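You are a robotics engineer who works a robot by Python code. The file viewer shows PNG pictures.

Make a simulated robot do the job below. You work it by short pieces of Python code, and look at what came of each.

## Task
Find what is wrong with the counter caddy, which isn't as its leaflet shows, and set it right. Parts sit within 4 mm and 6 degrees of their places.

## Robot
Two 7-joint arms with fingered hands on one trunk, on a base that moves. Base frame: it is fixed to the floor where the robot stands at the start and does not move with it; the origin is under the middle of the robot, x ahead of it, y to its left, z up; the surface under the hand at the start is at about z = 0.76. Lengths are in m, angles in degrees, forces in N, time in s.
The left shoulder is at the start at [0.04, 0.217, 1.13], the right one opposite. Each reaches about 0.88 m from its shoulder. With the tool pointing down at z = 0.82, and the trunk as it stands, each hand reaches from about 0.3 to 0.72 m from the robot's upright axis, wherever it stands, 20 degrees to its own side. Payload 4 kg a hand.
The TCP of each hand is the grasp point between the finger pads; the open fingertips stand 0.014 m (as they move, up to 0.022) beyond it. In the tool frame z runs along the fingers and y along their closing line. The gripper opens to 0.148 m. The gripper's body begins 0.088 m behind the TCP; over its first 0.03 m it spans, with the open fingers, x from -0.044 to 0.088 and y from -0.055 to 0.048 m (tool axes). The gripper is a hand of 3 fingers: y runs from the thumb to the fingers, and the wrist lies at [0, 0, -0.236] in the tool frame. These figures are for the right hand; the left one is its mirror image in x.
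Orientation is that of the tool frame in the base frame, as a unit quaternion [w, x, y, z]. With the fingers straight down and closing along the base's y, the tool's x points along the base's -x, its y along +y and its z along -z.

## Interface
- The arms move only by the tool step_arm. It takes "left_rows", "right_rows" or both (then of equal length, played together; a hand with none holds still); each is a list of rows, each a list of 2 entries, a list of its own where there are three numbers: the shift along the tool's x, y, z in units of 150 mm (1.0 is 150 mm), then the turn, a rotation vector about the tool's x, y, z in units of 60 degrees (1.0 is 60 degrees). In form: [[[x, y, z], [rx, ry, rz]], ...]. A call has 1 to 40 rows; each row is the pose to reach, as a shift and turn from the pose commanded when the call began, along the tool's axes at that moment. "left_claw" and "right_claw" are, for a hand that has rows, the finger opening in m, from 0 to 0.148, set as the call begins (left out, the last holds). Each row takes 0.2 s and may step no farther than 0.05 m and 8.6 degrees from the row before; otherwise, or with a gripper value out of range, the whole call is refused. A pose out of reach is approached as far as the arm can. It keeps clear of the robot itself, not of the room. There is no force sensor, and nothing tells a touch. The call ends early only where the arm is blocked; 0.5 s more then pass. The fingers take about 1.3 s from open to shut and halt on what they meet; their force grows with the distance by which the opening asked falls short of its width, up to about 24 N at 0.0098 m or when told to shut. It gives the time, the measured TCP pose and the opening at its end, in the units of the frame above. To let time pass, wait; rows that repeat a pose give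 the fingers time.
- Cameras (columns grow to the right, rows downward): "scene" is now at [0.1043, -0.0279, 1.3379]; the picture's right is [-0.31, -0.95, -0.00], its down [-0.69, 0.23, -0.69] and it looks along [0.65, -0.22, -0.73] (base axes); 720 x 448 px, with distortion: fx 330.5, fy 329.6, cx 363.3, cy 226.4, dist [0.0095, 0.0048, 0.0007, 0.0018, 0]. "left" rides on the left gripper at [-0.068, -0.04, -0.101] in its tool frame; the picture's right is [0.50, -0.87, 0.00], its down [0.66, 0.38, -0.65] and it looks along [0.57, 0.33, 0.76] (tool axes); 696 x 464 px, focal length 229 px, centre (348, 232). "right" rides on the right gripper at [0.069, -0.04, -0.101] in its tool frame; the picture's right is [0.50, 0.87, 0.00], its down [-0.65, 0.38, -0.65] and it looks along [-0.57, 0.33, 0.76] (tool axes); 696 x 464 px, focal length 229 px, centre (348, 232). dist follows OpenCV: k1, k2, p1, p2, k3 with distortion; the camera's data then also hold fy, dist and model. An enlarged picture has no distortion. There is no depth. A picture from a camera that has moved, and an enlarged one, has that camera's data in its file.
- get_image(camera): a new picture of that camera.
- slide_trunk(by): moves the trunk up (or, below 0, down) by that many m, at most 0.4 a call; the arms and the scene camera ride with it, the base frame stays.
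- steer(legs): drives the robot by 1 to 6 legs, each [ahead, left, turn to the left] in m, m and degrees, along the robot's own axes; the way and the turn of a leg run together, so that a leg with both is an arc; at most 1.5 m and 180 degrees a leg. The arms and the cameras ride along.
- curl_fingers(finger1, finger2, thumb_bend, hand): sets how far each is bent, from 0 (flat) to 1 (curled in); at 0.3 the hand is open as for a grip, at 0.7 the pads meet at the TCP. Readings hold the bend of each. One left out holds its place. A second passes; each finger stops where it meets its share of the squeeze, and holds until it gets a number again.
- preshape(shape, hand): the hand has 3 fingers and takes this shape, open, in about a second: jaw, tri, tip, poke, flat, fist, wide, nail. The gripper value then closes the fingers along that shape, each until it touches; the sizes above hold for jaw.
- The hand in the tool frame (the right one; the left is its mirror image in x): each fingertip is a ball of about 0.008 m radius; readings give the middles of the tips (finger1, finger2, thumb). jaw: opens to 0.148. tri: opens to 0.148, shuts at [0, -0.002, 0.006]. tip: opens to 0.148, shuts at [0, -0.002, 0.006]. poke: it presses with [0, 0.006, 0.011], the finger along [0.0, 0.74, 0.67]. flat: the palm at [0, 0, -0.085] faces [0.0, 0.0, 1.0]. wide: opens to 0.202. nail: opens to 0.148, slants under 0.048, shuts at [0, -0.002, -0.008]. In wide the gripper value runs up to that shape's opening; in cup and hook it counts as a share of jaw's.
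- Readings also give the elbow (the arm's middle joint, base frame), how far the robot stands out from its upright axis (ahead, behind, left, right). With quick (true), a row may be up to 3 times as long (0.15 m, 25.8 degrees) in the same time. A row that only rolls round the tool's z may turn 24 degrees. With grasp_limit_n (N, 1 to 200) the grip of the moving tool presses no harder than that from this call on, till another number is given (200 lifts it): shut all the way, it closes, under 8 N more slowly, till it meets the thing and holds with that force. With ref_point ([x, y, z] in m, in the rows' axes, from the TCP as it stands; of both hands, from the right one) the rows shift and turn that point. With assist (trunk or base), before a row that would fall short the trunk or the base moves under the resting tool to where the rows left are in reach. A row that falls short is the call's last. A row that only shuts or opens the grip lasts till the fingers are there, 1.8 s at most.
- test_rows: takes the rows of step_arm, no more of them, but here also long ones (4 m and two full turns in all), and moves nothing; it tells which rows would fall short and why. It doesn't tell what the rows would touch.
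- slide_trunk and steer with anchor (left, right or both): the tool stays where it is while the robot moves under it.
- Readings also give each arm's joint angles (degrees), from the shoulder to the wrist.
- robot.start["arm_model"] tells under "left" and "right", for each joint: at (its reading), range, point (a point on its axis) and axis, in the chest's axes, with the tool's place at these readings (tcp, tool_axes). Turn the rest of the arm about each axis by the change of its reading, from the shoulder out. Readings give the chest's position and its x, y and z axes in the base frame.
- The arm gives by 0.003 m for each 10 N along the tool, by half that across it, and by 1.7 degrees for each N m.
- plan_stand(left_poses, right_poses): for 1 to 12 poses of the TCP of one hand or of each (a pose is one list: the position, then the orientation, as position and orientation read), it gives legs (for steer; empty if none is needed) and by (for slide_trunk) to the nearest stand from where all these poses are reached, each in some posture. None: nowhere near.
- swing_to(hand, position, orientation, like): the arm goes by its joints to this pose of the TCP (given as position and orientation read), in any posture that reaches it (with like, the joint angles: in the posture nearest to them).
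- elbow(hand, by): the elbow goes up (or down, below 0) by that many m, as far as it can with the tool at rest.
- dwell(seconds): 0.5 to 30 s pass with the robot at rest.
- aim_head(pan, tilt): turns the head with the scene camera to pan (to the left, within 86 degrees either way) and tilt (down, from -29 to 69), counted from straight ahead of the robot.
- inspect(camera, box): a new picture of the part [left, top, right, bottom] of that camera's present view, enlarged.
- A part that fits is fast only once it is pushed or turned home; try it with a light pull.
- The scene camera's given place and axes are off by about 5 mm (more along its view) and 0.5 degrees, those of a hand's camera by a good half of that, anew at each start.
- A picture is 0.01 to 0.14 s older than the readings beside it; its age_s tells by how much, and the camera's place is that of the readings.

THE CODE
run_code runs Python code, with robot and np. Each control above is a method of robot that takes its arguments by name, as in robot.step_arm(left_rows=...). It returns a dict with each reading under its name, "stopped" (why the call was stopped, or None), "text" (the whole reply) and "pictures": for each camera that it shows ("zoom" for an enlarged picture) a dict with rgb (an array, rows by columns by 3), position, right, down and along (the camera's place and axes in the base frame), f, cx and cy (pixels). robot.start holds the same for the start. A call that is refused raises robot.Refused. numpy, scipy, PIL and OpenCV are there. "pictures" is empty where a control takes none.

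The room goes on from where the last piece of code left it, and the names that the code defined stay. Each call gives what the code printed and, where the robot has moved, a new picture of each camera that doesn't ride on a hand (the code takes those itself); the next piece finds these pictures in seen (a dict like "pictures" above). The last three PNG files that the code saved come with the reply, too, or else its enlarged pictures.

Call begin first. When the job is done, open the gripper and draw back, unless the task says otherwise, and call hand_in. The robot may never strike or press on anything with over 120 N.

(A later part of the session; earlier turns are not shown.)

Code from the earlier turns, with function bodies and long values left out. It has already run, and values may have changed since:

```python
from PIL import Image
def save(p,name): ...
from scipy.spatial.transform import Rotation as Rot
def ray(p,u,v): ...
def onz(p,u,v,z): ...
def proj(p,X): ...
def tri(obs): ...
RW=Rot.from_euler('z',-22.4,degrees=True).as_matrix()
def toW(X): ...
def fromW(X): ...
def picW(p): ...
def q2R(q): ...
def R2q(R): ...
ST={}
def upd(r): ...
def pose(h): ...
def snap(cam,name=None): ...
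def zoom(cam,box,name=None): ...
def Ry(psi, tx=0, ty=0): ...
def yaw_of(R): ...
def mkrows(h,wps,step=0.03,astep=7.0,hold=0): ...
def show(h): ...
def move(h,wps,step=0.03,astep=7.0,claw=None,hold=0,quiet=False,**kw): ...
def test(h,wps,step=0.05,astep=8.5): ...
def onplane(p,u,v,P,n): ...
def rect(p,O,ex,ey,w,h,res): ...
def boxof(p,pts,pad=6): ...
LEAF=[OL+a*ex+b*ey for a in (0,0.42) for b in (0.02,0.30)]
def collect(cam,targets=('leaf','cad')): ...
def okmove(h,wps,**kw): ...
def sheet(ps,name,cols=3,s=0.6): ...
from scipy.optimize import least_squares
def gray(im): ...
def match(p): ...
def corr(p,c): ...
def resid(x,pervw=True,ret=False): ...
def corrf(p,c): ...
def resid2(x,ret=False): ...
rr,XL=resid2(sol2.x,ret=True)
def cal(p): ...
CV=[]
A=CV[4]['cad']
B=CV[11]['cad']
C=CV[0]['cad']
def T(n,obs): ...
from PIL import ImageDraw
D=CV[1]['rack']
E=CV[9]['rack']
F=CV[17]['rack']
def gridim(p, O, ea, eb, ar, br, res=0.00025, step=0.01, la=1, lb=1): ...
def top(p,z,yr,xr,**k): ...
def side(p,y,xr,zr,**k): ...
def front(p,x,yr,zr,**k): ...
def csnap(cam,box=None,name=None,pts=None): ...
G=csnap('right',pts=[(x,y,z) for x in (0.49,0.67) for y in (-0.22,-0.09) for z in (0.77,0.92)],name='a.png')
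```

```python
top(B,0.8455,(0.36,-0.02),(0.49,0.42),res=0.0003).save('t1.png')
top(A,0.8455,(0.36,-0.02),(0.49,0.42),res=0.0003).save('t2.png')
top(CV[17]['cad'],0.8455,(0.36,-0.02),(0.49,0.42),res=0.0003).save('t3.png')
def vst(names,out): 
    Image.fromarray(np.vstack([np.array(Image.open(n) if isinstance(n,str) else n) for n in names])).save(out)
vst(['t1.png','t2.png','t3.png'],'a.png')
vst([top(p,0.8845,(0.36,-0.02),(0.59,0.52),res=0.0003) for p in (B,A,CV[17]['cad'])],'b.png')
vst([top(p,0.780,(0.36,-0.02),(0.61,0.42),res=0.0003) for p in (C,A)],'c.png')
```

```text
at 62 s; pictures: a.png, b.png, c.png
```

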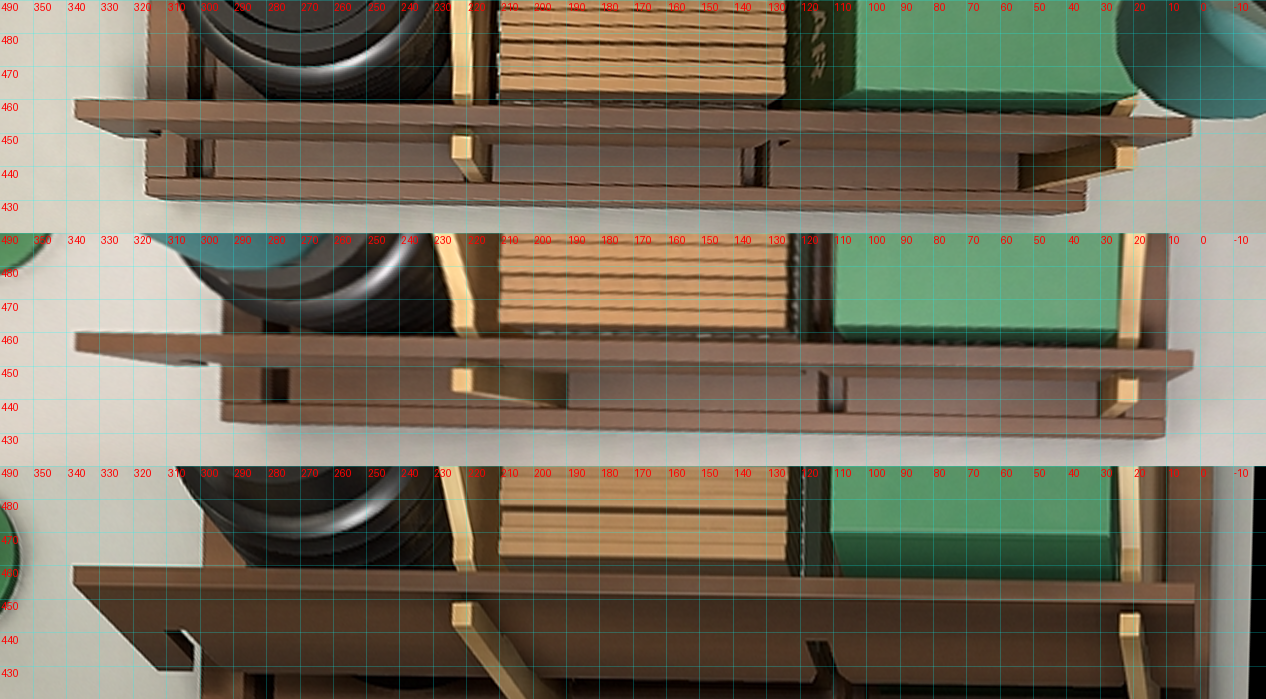

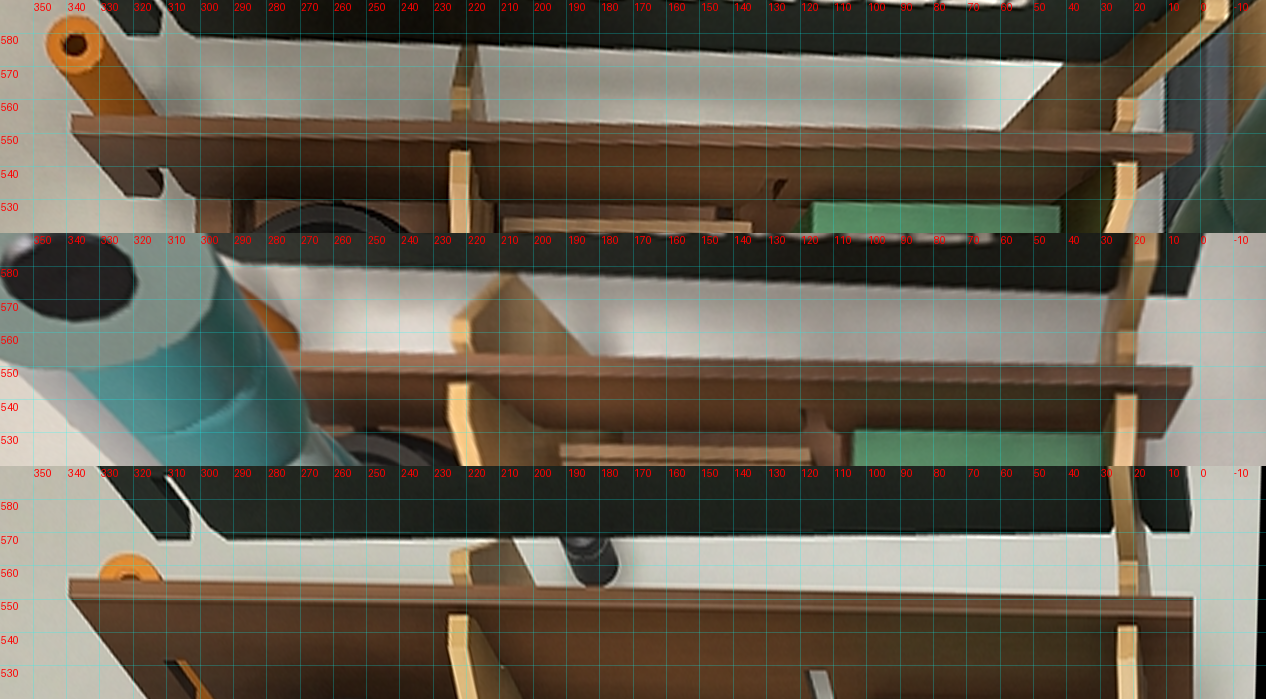

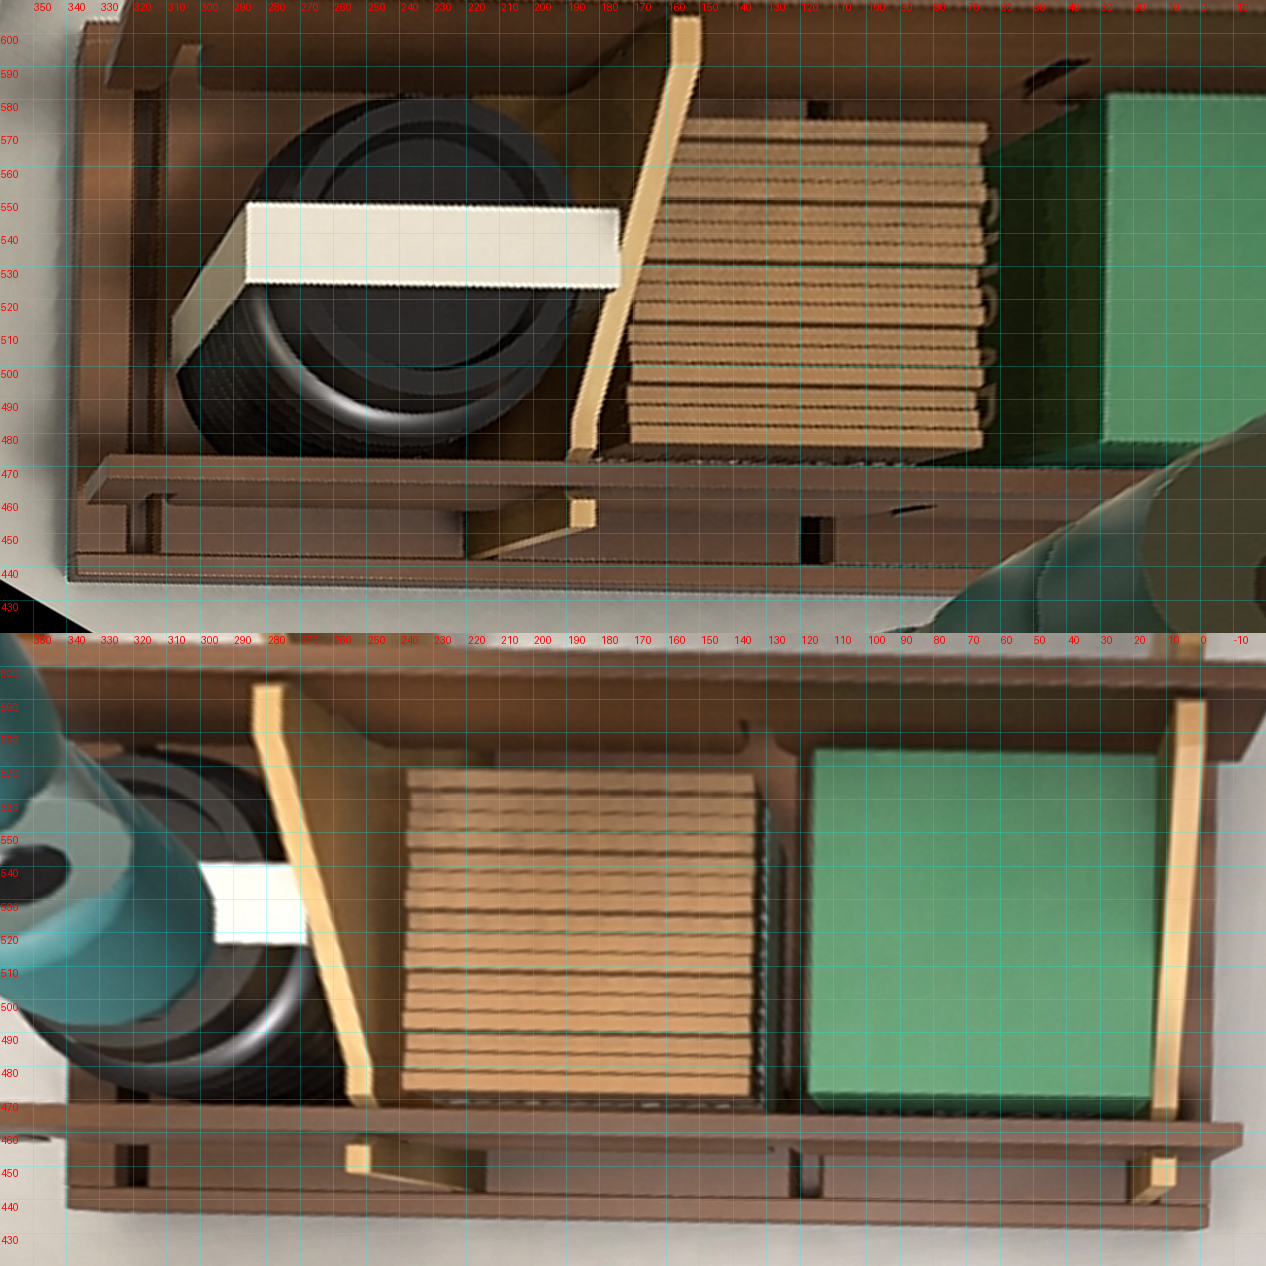

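```python
th=np.radians(-0.9); cu=np.array([-np.sin(th),np.cos(th),0]); cw=np.array([np.cos(th),np.sin(th),0]); ez=np.array([0,0,1.])
def cfront(p,x,yr,zr,**k):  # plane through (x,0.170)
    return gridim(p,np.array([x,0.170,0])-0.170*cu,cu,ez,yr,zr,**k)
Za=csnap('scene',[170,170,290,305]); Zb=csnap('scene',[265,170,385,305])
Zc=csnap('scene',[170,172,380,303])
vst([cfront(Zc,0.4517,(0.36,-0.02),(0.86,0.79),res=0.0003),cfront(Zc,0.5468,(0.36,-0.02),(0.90,0.83),res=0.0003),cfront(Zc,0.5745,(0.36,-0.02),(0.96,0.87),res=0.0003),cfront(Zc,0.4345,(0.36,-0.02),(0.80,0.75),res=0.0003)],'a.png')
vst([cfront(p,0.5745,(0.36,-0.02),(0.96,0.87),res=0.0003) for p in (A,B,C,CV[10]['cad'])],'b.png')
```

```text
at 62 s; pictures: a.png, b.png
```

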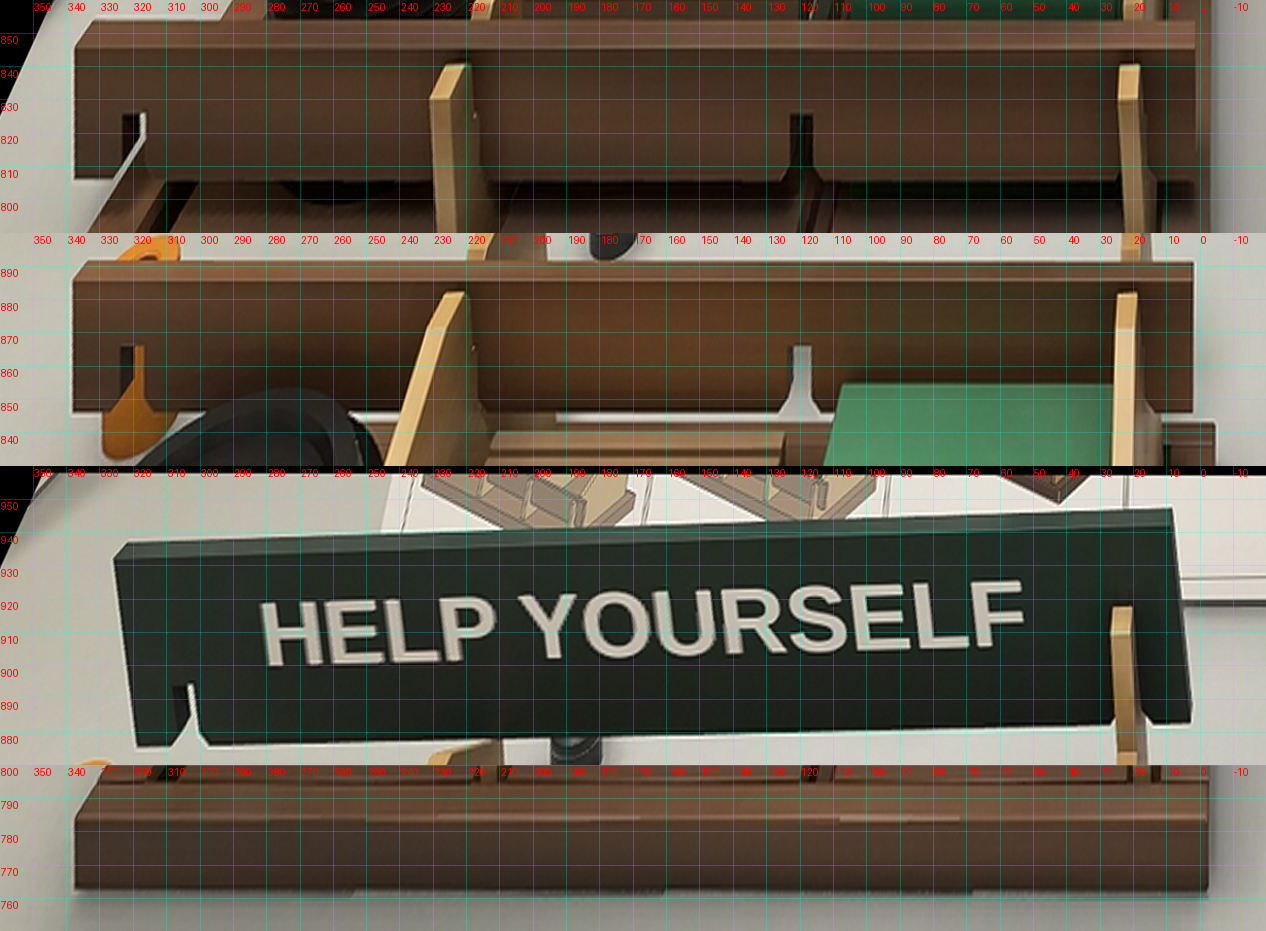

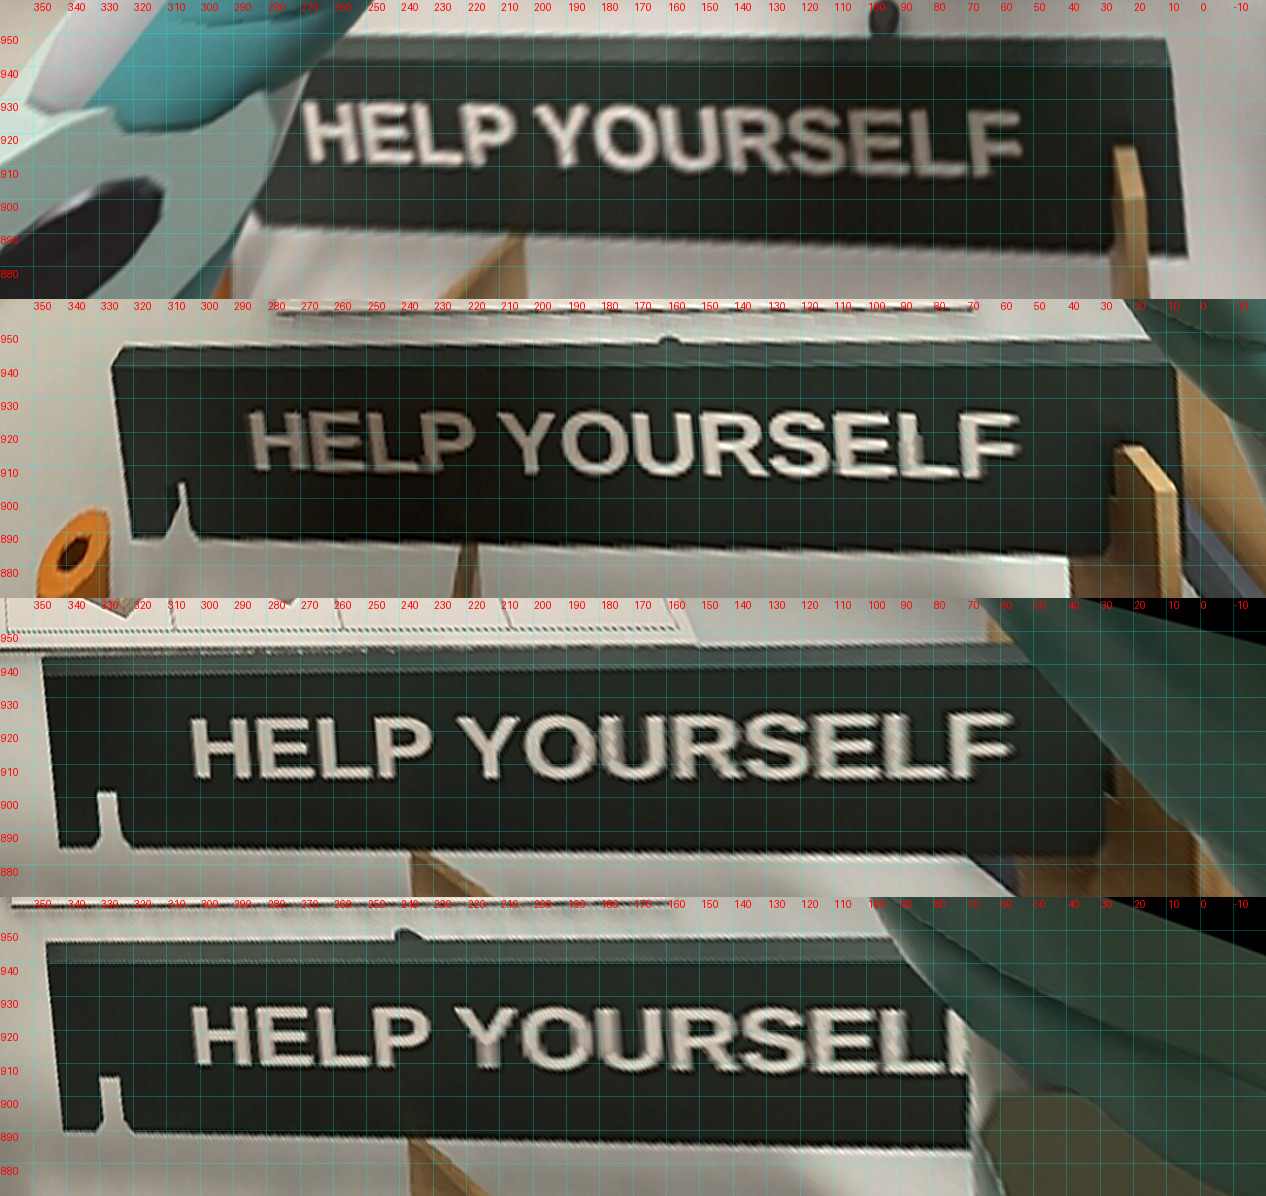

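```python
def tri3(obs):
    o=[]
    for p,X in obs:
        u,v=proj(p,X)[0]; o.append((p,u,v))
    X,e=tri(o); return X,np.round(np.array(e)*1000,1)
def cf(x,y,z): return np.array([x,0.170,0])+(y-0.170)*cu+z*ez
V10=CV[10]['cad']
sTL,e=tri3([(Zc,cf(.5745,.3261,.9318)),(B,cf(.5745,.3267,.9396)),(C,cf(.5745,.3471,.9366)),(V10,cf(.5745,.3459,.9402))]);print(sTL,e)
sBL,e=tri3([(Zc,cf(.5745,.3189,.876)),(B,cf(.5745,.3204,.8883)),(C,cf(.5745,.3423,.885)),(V10,cf(.5745,.3411,.8898))]);print(sBL,e)
sTR,e=tri3([(Zc,cf(.5745,.0078,.9426)),(A,cf(.5745,.0093,.9405)),(B,cf(.5745,.0072,.9402))]);print(sTR,e)
sBR,e=tri3([(Zc,cf(.5745,.003,.8832)),(A,cf(.5745,.0039,.8832))]);print(sBR,e)
su=(sTL+sBL-sTR-sBR)/2; print(np.linalg.norm(su)); su/=np.linalg.norm(su); sv=(sTL-sBL+sTR-sBR)/2; print(np.linalg.norm(sv)); sv/=np.linalg.norm(sv); print(su,sv,su@sv)
for nm,wps in dict(
 a=[((0.55,-0.1,1.05),Ry(90)),((0.59,0.175,1.0),Ry(90)),((0.59,0.175,0.91),Ry(90))],
 b=[((0.55,-0.1,1.05),Ry(90)),((0.455,0.17,1.0),Ry(90)),((0.455,0.17,0.83),Ry(90))],
 c=[((0.55,-0.1,1.05),Ry(0)),((0.53,0.32,1.05),Ry(0)),((0.53,0.32,0.86),Ry(0))],
 d=[((0.575,-0.325,1.0),Ry(0)),((0.575,-0.325,0.795),Ry(0))],
 e=[((0.575,-0.325,1.0),Ry(180)),((0.575,-0.325,0.795),Ry(180))],
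 f=[((0.55,-0.1,1.05),Ry(0)),((0.59,0.175,1.0),Ry(-90)),((0.59,0.175,0.91),Ry(-90))]).items():
    print(nm); test('right',wps)
```

```text
[0.6003 0.3424 0.9113] [0.3 0.2 0.2 0.1]
[0.6022 0.3364 0.8504] [0.5 0.3 0.3 0.1]
[0.5713 0.0087 0.942 ] [1.3 1.  0.6]
[0.5728 0.0033 0.8819] [0.3 0.3]
0.33612069925759114
0.06079307619716417
[ 0.0869  0.9919 -0.0926] [-0.0286  0.0933  0.9952] -0.002165144446668814
a
right hand would fall short: row 10, 11, 12, 13 (row 10: joint 2 at its end (1 is at the shoulder); short by 0.011 m and 0.0 degrees; no clear posture reaches the last pose from here; it does with the base 0.1 m ahead and 0.0 to the left; it does with the tool turned by [-11.0, -28.0, 0.0] degrees about the base axes; with assist the robot looks for a place from which the rows are in reach)
right fingertips at the last pose, as now bent (base frame): [[0.52, -0.23, 0.904], [0.574, -0.099, 0.905], [0.661, -0.211, 0.905]]
b
every row is in reach
right fingertips at the last pose, as now bent (base frame): [[0.394, -0.183, 0.824], [0.448, -0.052, 0.824], [0.534, -0.164, 0.824]]
c
right hand would fall short: row 14, 15, 16, 17, 18, 19, 20, 21 (row 14: joint 2 at its end (1 is at the shoulder); short by 0.025 m and 0.0 degrees; no clear posture reaches the last pose from here; it does with the base 0.141 m ahead and 0.141 to the left; with assist the robot looks for a place from which the rows are in reach)
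right fingertips at the last pose, as now bent (base frame): [[0.535, 0.042, 0.855], [0.666, -0.012, 0.855], [0.554, -0.099, 0.854]]
d
every row is in reach
right fingertips at the last pose, as now bent (base frame): [[0.331, -0.571, 0.788], [0.462, -0.626, 0.788], [0.349, -0.712, 0.788]]
e
every row is in reach
right fingertips at the last pose, as now bent (base frame): [[0.43, -0.701, 0.788], [0.299, -0.647, 0.788], [0.412, -0.561, 0.788]]
f
right hand would fall short: row 17, 18, 19, 20, 21 (row 17: joint 2 at its end (1 is at the shoulder); short by 0.006 m and 2.0 degrees; no clear posture reaches the last pose from here; it does with the base 0.1 m ahead and 0.0 to the left; it does with the tool turned by [11.0, -28.0, 0.0] degrees about the base axes; with assist the robot looks for a place from which the rows are in reach)
right fingertips at the last pose, as now bent (base frame): [[0.65, -0.13, 0.905], [0.596, -0.261, 0.904], [0.509, -0.149, 0.904]]
at 62 s; pictures: scene
```

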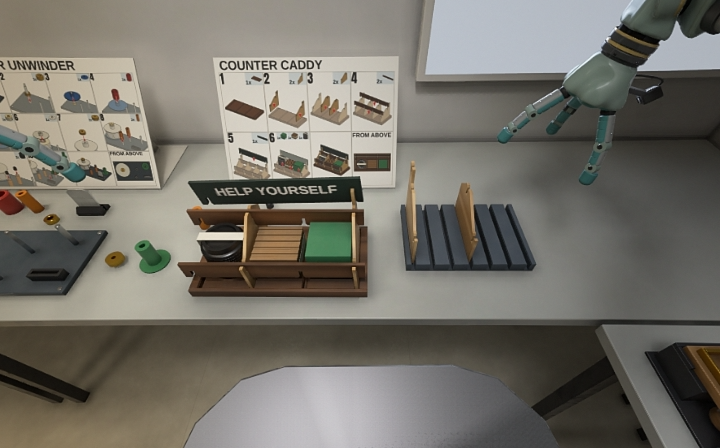

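```python
def bp(P,R): return [float(v) for v in fromW(P)]+[float(v) for v in R2q(RW@R)]
rp=[bp((0.587,0.172,0.91),Ry(90)),bp((0.587,0.172,1.0),Ry(90)),bp((0.55,0.17,0.87),Ry(90)),bp((0.455,0.17,0.83),Ry(90)),bp((0.575,-0.325,0.79),Ry(0)),bp((0.59,-0.21,0.86),Ry(0)),bp((0.52,0.12,0.86),Ry(0)),bp((0.52,0.12,1.0),Ry(0))]
lp=[bp((0.60,-0.098,0.86),Ry(180)),bp((0.60,-0.098,1.02),Ry(180)),bp((0.53,0.32,0.86),Ry(180))]
try:
    print(robot.plan_stand(right_poses=rp)['text'])
    print(robot.plan_stand(left_poses=lp)['text'])
except Exception as e: print(e)
move('right',((0.50,-0.20,1.03),Ry(0)),claw=0.035)
print(ST['right_fingertips'],ST['right_bend'])
p=csnap('scene',pts=[(x,y,z) for x in (0.45,0.55) for y in (-0.3,-0.12) for z in (1.0,1.16)])
front(p,0.50,(-0.10,-0.30),(1.17,1.0)).save('a.png')
snap('right','b.png')
```

```text
legs: [[0.15, 0.075, 0.0]]
by: 0.0
legs: [[0.15, -0.075, 0.0]]
by: 0.0
right P [ 0.5011 -0.2002  1.0297] yaw -0.09 zaxis [ 0.0043 -0.0012 -1.    ] w 0.0344 J [105.6, 38.8, -88.1, 97.9, -119.5, 123.4, 107.6] chest z 1.1298
[[0.015, 0.0077, 0.0024], [-0.015, 0.0081, 0.0039], [-0.0002, -0.0226, 0.0035]] [0.67, 0.67, 0.6]
at 65 s; pictures: scene, a.png, b.png
```

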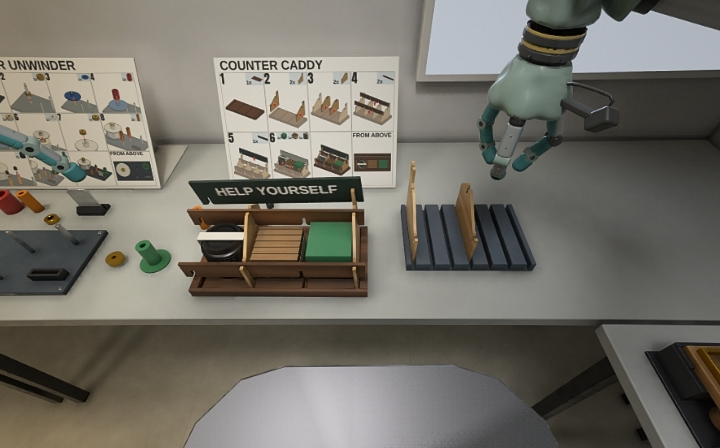

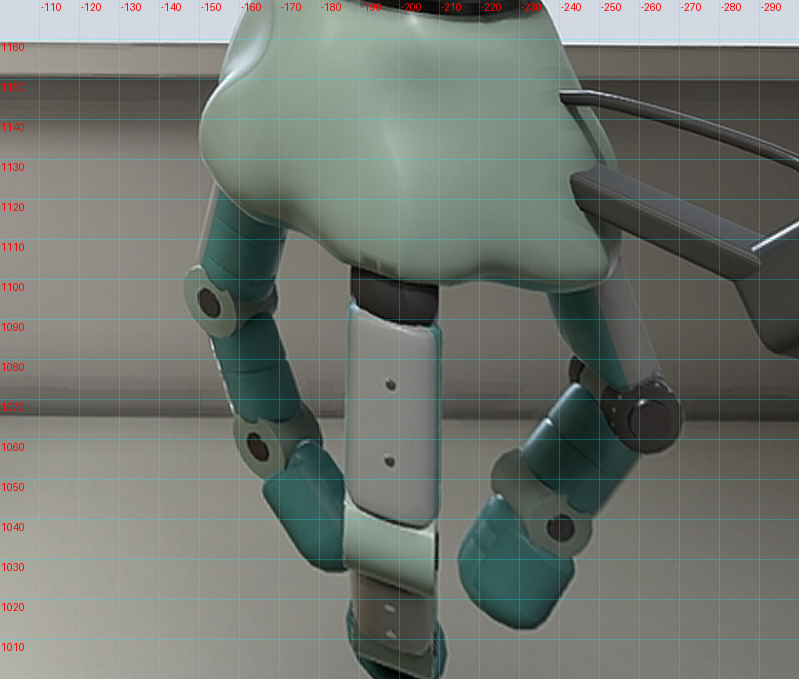

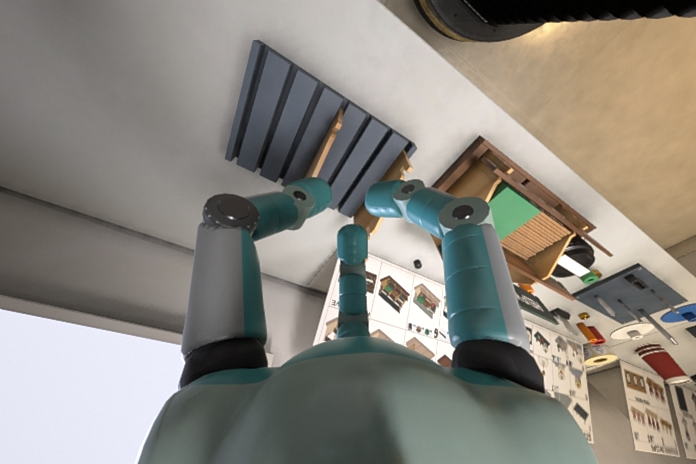

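```python
def grip(h,w,n=2,**kw):
    r=robot.step_arm(**{h+'_rows':[[[0,0,0],[0,0,0]]]*n,h+'_claw':w},**kw); upd(r)
    if r['stopped']: print('STOPPED',r['stopped'])
    print(h,'w',ST[h+'_grip_width'],ST[h+'_fingertips'],ST[h+'_bend']); return r
move('right',((0.48,0.0,1.15),Ry(0)))
ims=[]
for w in (0.06,0.045,0.035,0.02,0.0):
    grip('right',w); upd(robot.dwell(seconds=0.5)); print('   ',ST['right_grip_width'],ST['right_fingertips'])
    P,R=pose('right')
    p=csnap('scene',pts=[P+(x,y,z) for x in (-0.03,0.03) for y in (-0.08,0.08) for z in (-0.03,0.07)])
    ims.append(np.array(gridim(p,P,(0,1,0),(0,0,1),(0.06,-0.08),(0.07,-0.04),res=0.0003)))
ims.append(ims[0]*0)
Image.fromarray(np.vstack([np.hstack(ims[:3]),np.hstack(ims[3:])])).save('a.png')
```

```text
right P [0.4807 0.0005 1.1477] yaw 0.03 zaxis [-0.0035 -0.0027 -1.    ] w 0.0344 J [117.4, 8.5, -84.0, 75.0, -115.3, 134.1, 111.7] chest z 1.1283
right w 0.059 [[0.033, 0.0186, 0.0061], [-0.033, 0.0192, 0.0063], [-0.0005, -0.0375, 0.0052]] [0.54, 0.54, 0.54]
    0.059 [[0.033, 0.0186, 0.0061], [-0.033, 0.0192, 0.0063], [-0.0005, -0.0375, 0.0052]]
right w 0.046 [[0.0263, 0.0146, 0.0051], [-0.0258, 0.016, 0.0048], [-0.0005, -0.0291, 0.0063]] [0.58, 0.58, 0.58]
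    0.0465 [[0.0263, 0.0146, 0.0051], [-0.0258, 0.016, 0.0048], [-0.0005, -0.0291, 0.0063]]
right w 0.0358 [[0.0225, 0.0126, 0.0061], [-0.0222, 0.0135, 0.0063], [-0.0002, -0.0247, 0.007]] [0.61, 0.61, 0.61]
    0.036 [[0.0225, 0.0126, 0.0061], [-0.0222, 0.0135, 0.0063], [-0.0002, -0.0247, 0.007]]
right w 0.0204 [[0.014, 0.0096, 0.004], [-0.0143, 0.0085, 0.0052], [0.0004, -0.0179, 0.0049]] [0.66, 0.66, 0.64]
    0.0207 [[0.0147, 0.0086, 0.0068], [-0.0146, 0.0092, 0.0056], [-0.0003, -0.0172, 0.0055]]
right w 0.0 [[0.0048, 0.0032, 0.006], [-0.005, 0.0026, 0.0058], [0.0002, -0.0063, 0.0043]] [0.71, 0.71, 0.71]
    0.0 [[0.0048, 0.0032, 0.006], [-0.005, 0.0026, 0.0058], [0.0002, -0.0063, 0.0043]]
at 76 s; pictures: scene, a.png
```

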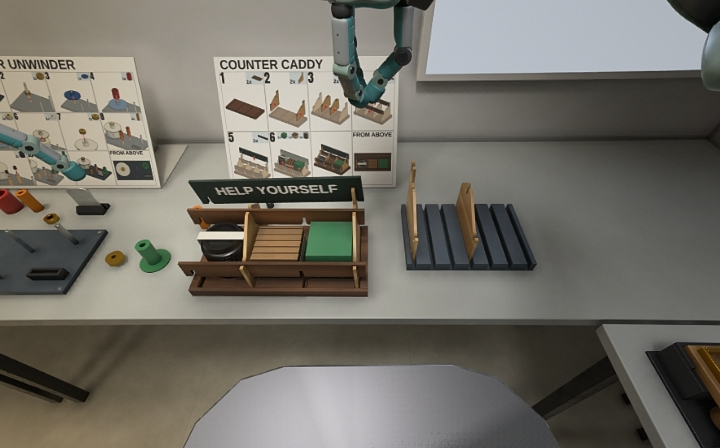

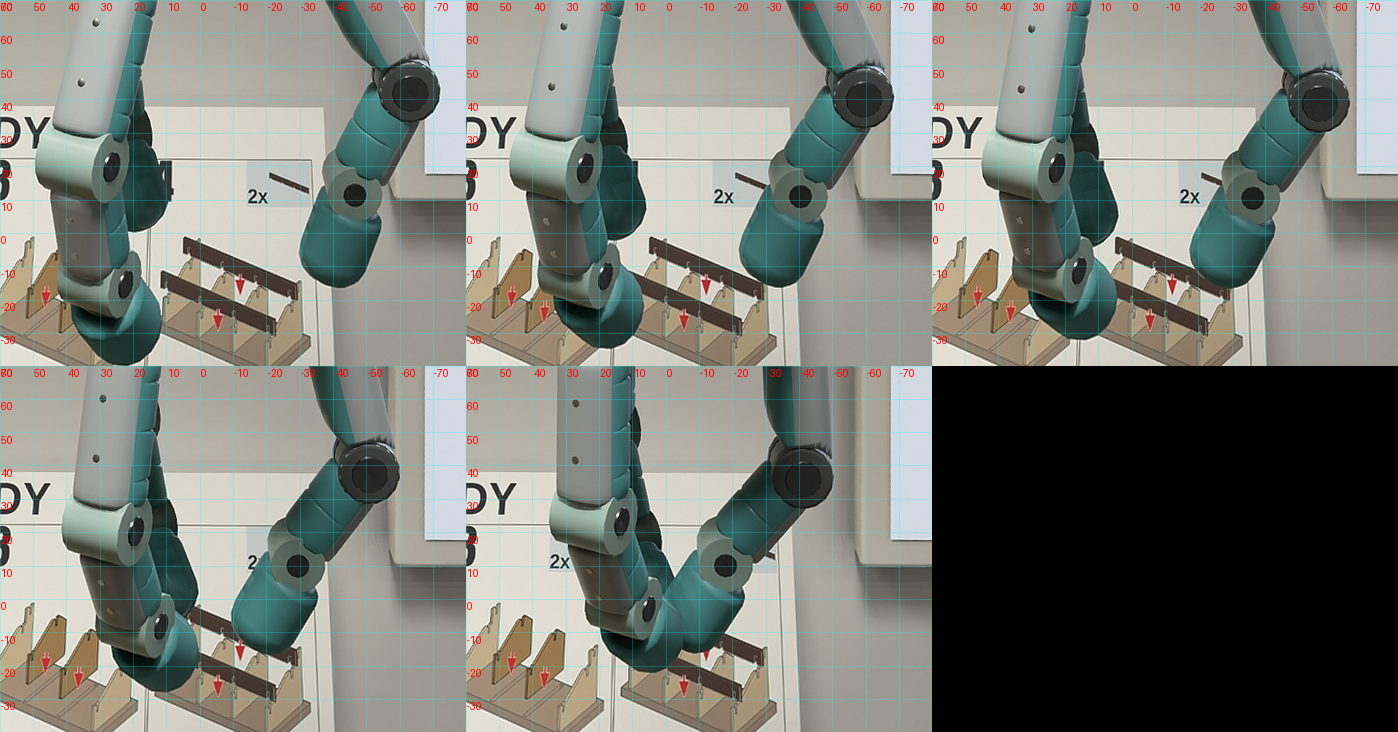

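```python
rp=[bp((0.587,0.172,0.91),Ry(90)),bp((0.587,0.172,1.0),Ry(90)),bp((0.55,0.17,0.87),Ry(90)),bp((0.575,-0.325,0.80),Ry(0)),bp((0.575,-0.325,1.0),Ry(0)),bp((0.63,-0.21,0.86),Ry(0)),bp((0.56,0.12,0.86),Ry(0)),bp((0.56,0.32,0.86),Ry(0)),bp((0.56,0.32,1.02),Ry(0))]
lp=[bp((0.455,0.17,0.83),Ry(90)),bp((0.455,0.17,0.95),Ry(90))]
print(robot.plan_stand(right_poses=rp)['text'])
print(robot.plan_stand(right_poses=rp,left_poses=lp)['text'])
def tp(y,x,z): return np.array([x,y,z])
# stirrer stack top corners from rectified pictures
print('stack FL',tri3([(B,tp(.36-500*.0003,.49-97*.0003,.8455)),(A,tp(.36-500*.0003,.49-(327-233)*.0003,.8455)),(CV[17]['cad'],tp(.36-500*.0003,.49-(555-466)*.0003,.8455)),(C,tp(.36-630*.0003,.61-443*.0003,.78))]))
print('stack FR',tri3([(B,tp(.36-784*.0003,.49-102*.0003,.8455)),(A,tp(.36-785*.0003,.49-(331-233)*.0003,.8455)),(CV[17]['cad'],tp(.36-785*.0003,.49-(560-466)*.0003,.8455)),(C,tp(.36-983*.0003,.61-448*.0003,.78))]))
print('stack BR',tri3([(A,tp(.36-754*.0003,.61-(775-633)*.0003,.78)),(C,tp(.36-988*.0003,.61-124*.0003,.78))]))
print('green FL',tri3([(A,tp(.36-808*.0003,.61-(1092-633)*.0003,.78)),(C,tp(.36-1103*.0003,.61-440*.0003,.78))]))
print('green BL',tri3([(A,tp(.36-813*.0003,.61-(749-633)*.0003,.78)),(C,tp(.36-1107*.0003,.61-93*.0003,.78))]))
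T('band',[(B,556,188),(C,507,189)]);T('band',[(B,552,213),(C,492,165)]);T('band',[(B,556,188),(C,492,165)]);T('band',[(B,552,213),(C,507,189)])
```

```text
legs: [[0.15, 0.225, 0.0]]
by: 0.0
legs: [[0.15, 0.225, 0.0]]
by: 0.0
stack FL (array([0.4622, 0.2101, 0.8457]), array([1.3, 0.4, 0.9, 1. ]))
stack FR (array([0.4607, 0.1246, 0.846 ]), array([1.4, 0.2, 0.7, 1. ]))
stack BR (array([0.5409, 0.1232, 0.8457]), array([0.1, 0.1]))
green FL (array([0.4607, 0.1083, 0.8588]), array([0.2, 0.2]))
green BL (array([0.5419, 0.1071, 0.8586]), array([0.1, 0.1]))
band [0.5035 0.31   0.8715] [9.2 9.2]
band [0.5044 0.3085 0.867 ] [7.7 7.7]
band [0.4961 0.3094 0.8663] [0.4 0.4]
band [0.514  0.3093 0.8669] [1.2 1.2]
at 76 s; pictures: scene
```

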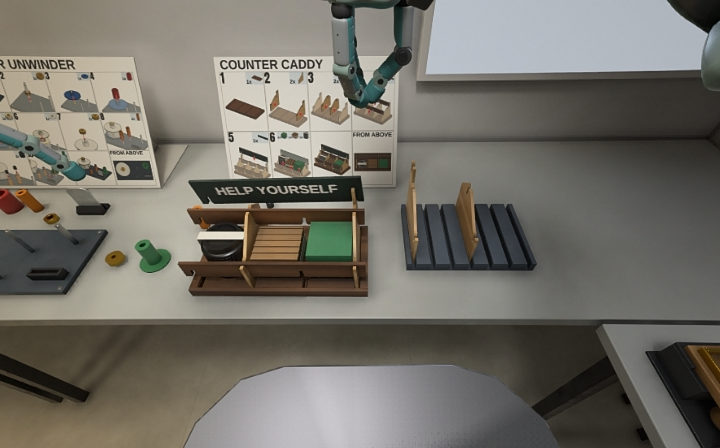

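```python
move('right',((0.42,-0.25,1.08),Ry(45)),claw=0.05)
r=robot.steer(legs=[[0.12,0.10,0]]); upd(r); print(r['stopped'],r['robot x, y, heading'],toW(r['robot x, y, heading'][:2]+[0]),r['stands out'])
upd(robot.aim_head(pan=0,tilt=52))
def leafloc(p,verbose=True):
    # p: calibrated picture that shows the leaflet -> 6-dof correction
    m=match(p)
    if m is None: return None
    idx,uv=m
    s=least_squares(lambda c:np.r_[(proj(corr(p,c),XL[idx])-uv).ravel()/0.25,c/[.001,.001,.001,.002,.002,.002]],np.zeros(6),x_scale=1e-3)
    q=corr(p,s.x)
    if verbose: print(p['cam'],'n',len(idx),'dpos',(q['position']-p['position'])*1000,'drot',np.degrees(s.x[3:]),'rms',np.sqrt((s.fun[:-6]**2).mean())*.25)
    return s.x
for cam in ('scene','right'):
    p=csnap(cam,pts=LEAF,name=cam+'.png'); leafloc(p)
show('right');show('left')
```

```text
right P [ 0.4216 -0.2508  1.0782] yaw 44.77 zaxis [-0.0011  0.0089 -1.    ] w 0.0515 J [117.2, 50.5, -91.0, 111.2, -111.3, 127.0, 63.3] chest z 1.1294
None [0.1222, -0.0746, -22.3] [0.1234 0.0967 0.    ] [0.476, 0.276, 0.621, 0.545]
scene n 148 dpos [ 0.0252  0.4342 -0.7   ] drot [0.022  0.0202 0.011 ] rms 0.11285201073003627
right n 62 dpos [ 1.3086 -0.234  -0.0478] drot [-0.0501  0.0305  0.0058] rms 0.11760985487016815
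right P [ 0.5388 -0.1508  1.0778] yaw 45.13 zaxis [-0.0017  0.0061 -1.    ] w 0.0517 J [117.3, 50.5, -91.1, 111.2, -111.3, 127.1, 62.8] chest z 1.1288
left P [0.5404 0.5596 1.0517] yaw 149.94 zaxis [ 0.0023  0.0039 -1.    ] w 0.148 J [123.1, 71.3, -103.2, 97.5, -128.2, 135.5, 36.0] chest z 1.1288
at 82 s; pictures: scene, scene.png, right.png
```

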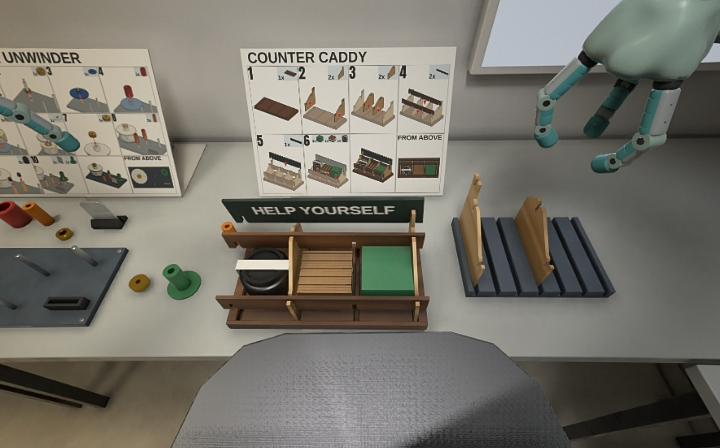

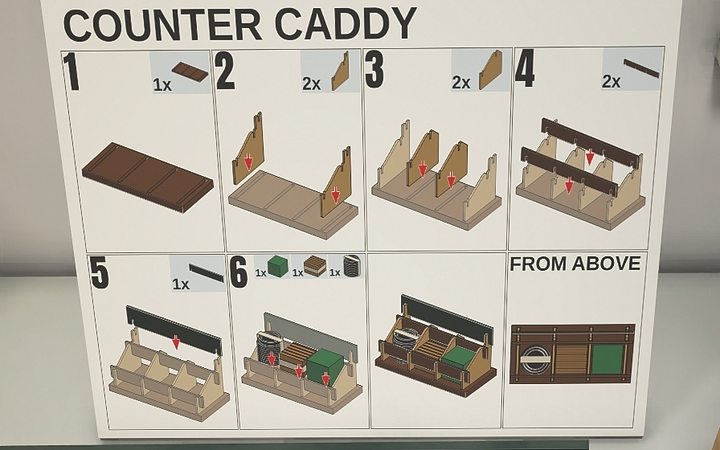

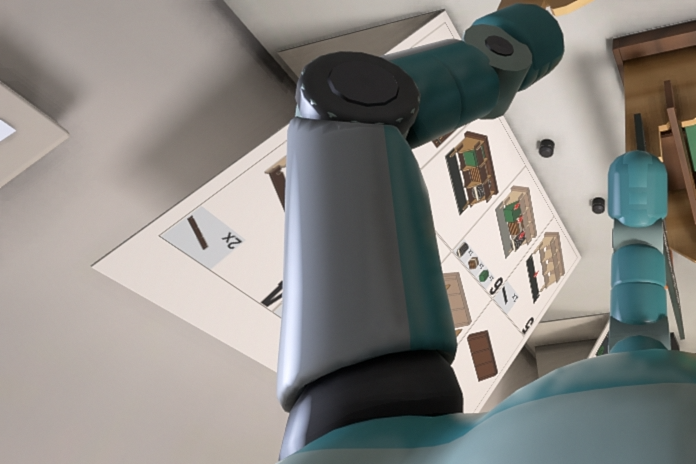

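```python
okmove('left',((0.56,0.45,1.05),Ry(80,-20,15)))
LB=csnap('left',name='a.png'); SB=csnap('scene',name='b.png')
print(SB['position'])
for z in (0.8,0.85,0.9,0.95,1.0,1.05): print(z,onz(SB,365,332,z),proj(LB,onz(SB,365,332,z)),proj(LB,onz(SB,275,333,z)))
```

```text
left P [0.5616 0.4506 1.0509] yaw 80.36 zaxis [-0.2447 -0.3415 -0.9075] w 0.148 J [114.2, 59.9, -101.4, 84.6, -101.8, 131.3, -25.4] chest z 1.1281
[0.2262 0.0997 1.3277]
0.8 [0.4154 0.1021 0.8   ] [[386.1262 196.0222]] [[350.781  164.6516]]
0.85 [0.3975 0.1018 0.85  ] [[381.1718 216.181 ]] [[348.1165 191.9402]]
0.9 [0.3796 0.1016 0.9   ] [[376.0278 237.1113]] [[345.4469 219.2807]]
0.95 [0.3616 0.1014 0.95  ] [[370.6831 258.8583]] [[342.7723 246.6732]]
1.0 [0.3437 0.1012 1.    ] [[365.1257 281.4707]] [[340.0926 274.1179]]
1.05 [0.3258 0.101  1.05  ] [[359.3426 305.0013]] [[337.4077 301.6148]]
at 84 s; pictures: scene, a.png, b.png
```

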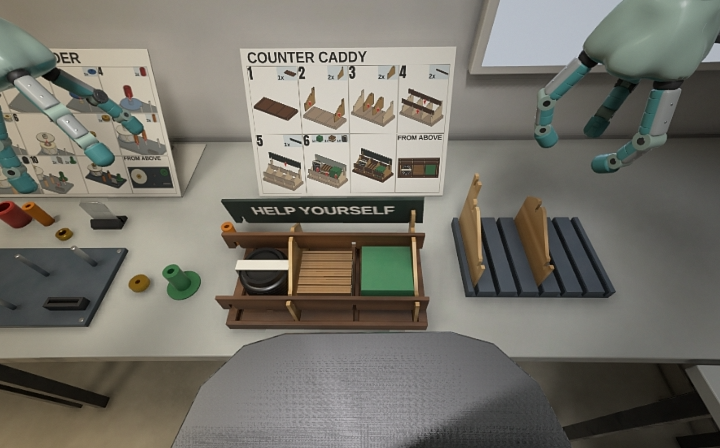

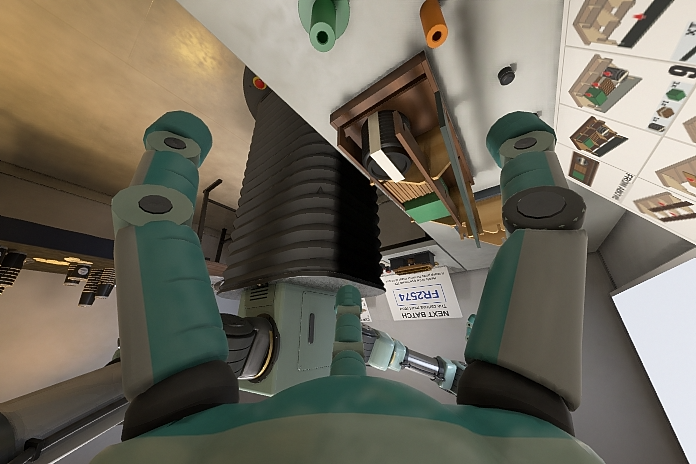

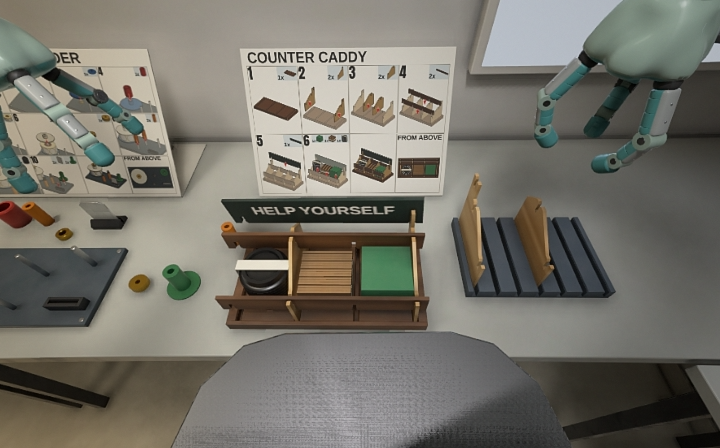

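```python
CMD={h:pose(h) for h in ('left','right')}
def mkrows(h,wps,step=0.03,astep=7.0,hold=0):
    P0,R0=CMD[h]; rows=[]; Pp,Rp=P0,R0
    for P,R in wps:
        P=np.array(P,float); R=Rp if R is None else R
        rv=Rot.from_matrix(R@Rp.T).as_rotvec()
        n=max(1,int(np.ceil(max(np.linalg.norm(P-Pp)/step,np.degrees(np.linalg.norm(rv))/astep)-1e-6)))
        for i in range(1,n+1):
            t=i/n; Pi=Pp+(P-Pp)*t; Ri=Rot.from_rotvec(rv*t).as_matrix()@Rp
            rows.append([list(map(float,R0.T@(Pi-P0)/0.15)),list(map(float,np.degrees(Rot.from_matrix(R0.T@Ri).as_rotvec())/60))])
        Pp,Rp=P,R
    mkrows.last=(Pp,Rp)
    return rows+[rows[-1]]*hold
def err(h):
    P,R=pose(h); return P-CMD[h][0], Rot.from_matrix(R@CMD[h][1].T).as_rotvec()
def move(h,wps,step=0.03,astep=7.0,claw=None,hold=1,quiet=False,gain=0.35,**kw):
    if isinstance(wps,tuple): wps=[wps]
    rows=mkrows(h,wps,step,astep,hold); tgt=mkrows.last
    assert len(rows)<=40,len(rows)
    a={h+'_rows':rows}
    if claw is not None: a[h+'_claw']=claw
    r=robot.step_arm(**a,**kw); upd(r)
    CMD[h]=tgt; dp,dr=err(h)
    if r['stopped'] or np.linalg.norm(dp)>0.008:
        print('STOPPED/SHORT',r['stopped'],dp, r['text'][:300]); CMD[h]=pose(h)
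    else: CMD[h]=(tgt[0]+gain*dp,Rot.from_rotvec(gain*dr).as_matrix()@tgt[1])
    if not quiet: print(h,'at',pose(h)[0],'err mm',(dp*1000).round(1),'deg',np.degrees(dr).round(2),'w',ST[h+'_grip_width'],'J2,7',ST[h+'_joint angles'][1],ST[h+'_joint angles'][6])
    return r
okmove('left',((0.50,0.55,1.05),Ry(120)))
sn=np.cross(su,sv); sn/=np.linalg.norm(sn); sv2=np.cross(sn,su)
Rs=np.stack([-su,-sn,-sv2],1); print(np.linalg.det(Rs),sn)
stop_=(sTL+sTR)/2+0.003*sn
YOFF=0.004
Pg=stop_-0.008*sv2+YOFF*Rs[:,1]
print(Pg)
test('right',[((0.55,0.0,1.05),Ry(80)),(Pg+0.07*sv2,Rs),(Pg,Rs),(Pg+(0,0,0.08),Ry(89))])
okmove('right',[((0.55,0.0,1.05),Ry(80)),(Pg+0.04*sv2,Rs)],claw=0.05)
snap('right','a.png'); p=csnap('scene',[200,120,450,280],name='b.png')
```

```text
left at [0.4986 0.5498 1.048 ] err mm [-1.4 -0.2 -2. ] deg [ 0.11 -0.4   0.02] w 0.148 J2,7 76.5 9.4
0.9999999999999999 [ 0.9958 -0.0838  0.0365]
[0.585  0.1749 0.9187]
every row is in reach
right fingertips at the last pose, as now bent (base frame): [[0.552, -0.198, 0.993], [0.575, -0.145, 0.993], [0.61, -0.191, 0.994]]
right at [0.5854 0.1779 0.9603] err mm [ 1.5 -0.8  1.8] deg [-0.1   0.03 -0.06] w 0.0517 J2,7 -2.0 53.1
at 90 s; pictures: scene, a.png, b.png
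```

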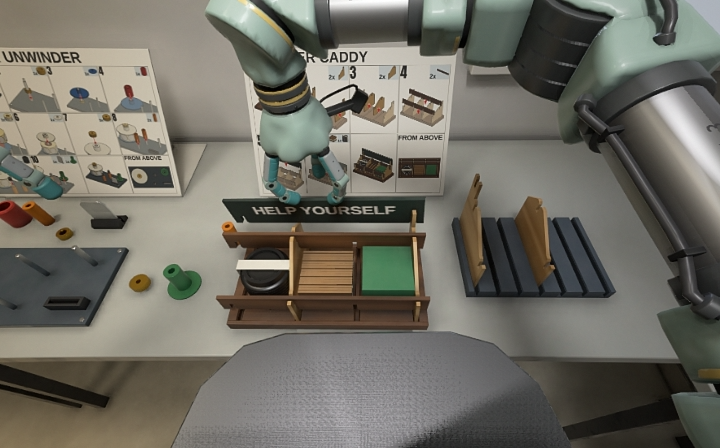

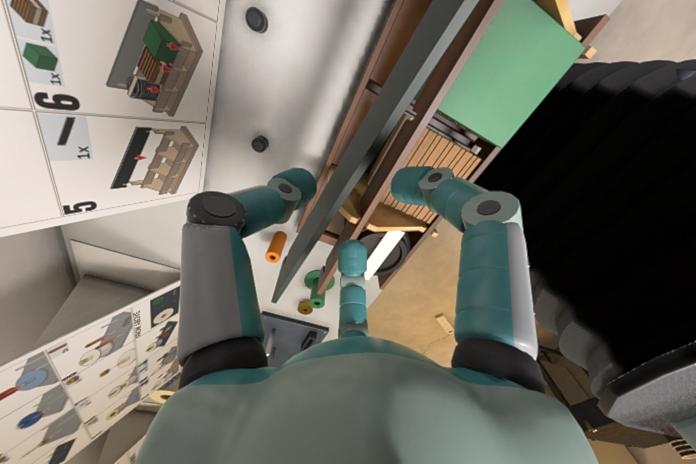

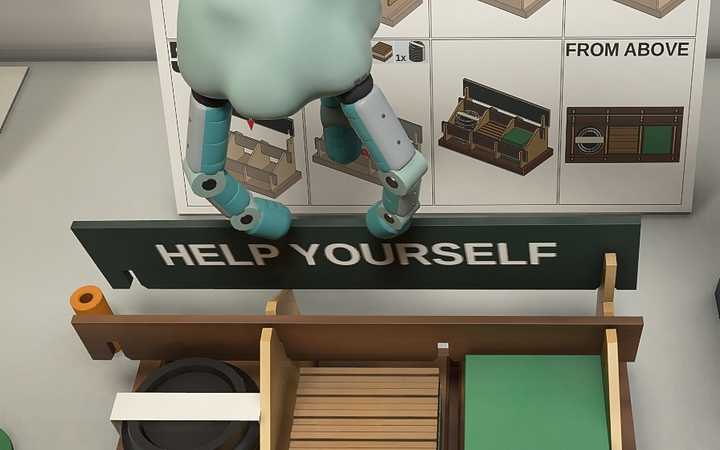

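```python
TH=0.0058
def strip_outline(h,notches,L=0.335):
    # local x along length, z up, origin top middle
    o=[(-L/2,0),(L/2,0),(L/2,-h)]
    for c in sorted(notches,reverse=True):
        o+=[(c+.0065,-h),(c+.00345,-h+.004),(c+.00345,-h+.02),(c-.00345,-h+.02),(c-.00345,-h+.004),(c-.0065,-h)]
    return o+[(-L/2,-h)]
PIT=0.0997
OUT={'sign':strip_outline(0.06,[-1.5*PIT,1.5*PIT]),'rail':strip_outline(0.04,[-1.5*PIT,-.5*PIT,.5*PIT,1.5*PIT])}
def notch(c,z): return [(c-.0065,z),(c-.00345,z-.004),(c-.00345,z-.02),(c+.00345,z-.02),(c+.00345,z-.004),(c+.0065,z)]
# panels: local x from front, z=0 at the rear-rail shoulder
PB=-0.115
_f=[(0,PB),(0,-.0392)]+notch(.013,-.0392)+[(.026,-.0392),(.0912,0)]+notch(.1072,0)+[(.1202,0)]
OUT['div']=_f+[(.149,-.0255),(.149,PB)]
OUT['end']=_f+[(.1202,.0346)]+notch(.1347,.0346)+[(.149,.0346),(.149,PB)]
def wire(kind,P,R):
    o=np.array(OUT[kind]); segs=[]
    a=[P+(R@np.c_[o[:,0],np.full(len(o),s*TH/2),o[:,1]].T).T for s in (-1,1)]
    for q in a: segs+=[(q[i],q[(i+1)%len(q)]) for i in range(len(q))]
    segs+=[(a[0][i],a[1][i]) for i in range(len(o))]
    return segs
def overlay(p,segs,name,s=2,col=(255,0,255,200)):
    im=Image.fromarray(p['rgb']).resize((p['rgb'].shape[1]*s,p['rgb'].shape[0]*s),Image.BICUBIC); d=ImageDraw.Draw(im,'RGBA')
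    for a,b in segs:
        X=np.linspace(a,b,6)
        X=X[(X-p['position'])@p['along']>0.02]
        if len(X)>1: d.line([tuple(v) for v in (proj(p,X)+0.5)*s-0.5],fill=col,width=1)
    if name: im.save(name)
    return im
Psign0=stop_; Rsign0=np.stack([su,-sn,sv2],1); print(np.linalg.det(Rsign0))
move('right',(Pg+0.02*sv2,Rs),step=0.01)
move('right',(Pg,Rs),step=0.01)
grip('right',0.03)
pr=csnap('right'); overlay(pr,wire('sign',Psign0,Rsign0),'a.png')
grip('right',0.0,n=3)
p=csnap('scene',[200,140,450,280]); overlay(p,wire('sign',Psign0,Rsign0),'b.png')
print(err('right'))
```

```text
0.9999999999999999
right at [0.584  0.1775 0.9384] err mm [-0.4  0.7 -0.2] deg [ 0.06  0.05 -0.12] w 0.0517 J2,7 -1.7 54.8
right at [0.5858 0.1755 0.9185] err mm [ 0.8  0.6 -0.2] deg [ 0.06  0.05 -0.12] w 0.0517 J2,7 -1.6 56.0
right w 0.0301 [[0.0197, 0.0104, 0.0056], [-0.0197, 0.0117, 0.0057], [-0.0003, -0.0235, 0.0064]] [0.62, 0.62, 0.62]
right w 0.0092 [[0.0076, 0.0055, 0.0026], [-0.0037, 0.0036, 0.0035], [0.0007, -0.0119, 0.0047]] [0.71, 0.71, 0.67]
(array([ 0.0004,  0.0002, -0.0003]), array([-0.001 ,  0.0018, -0.0004]))
at 95 s; pictures: scene, a.png, b.png
```

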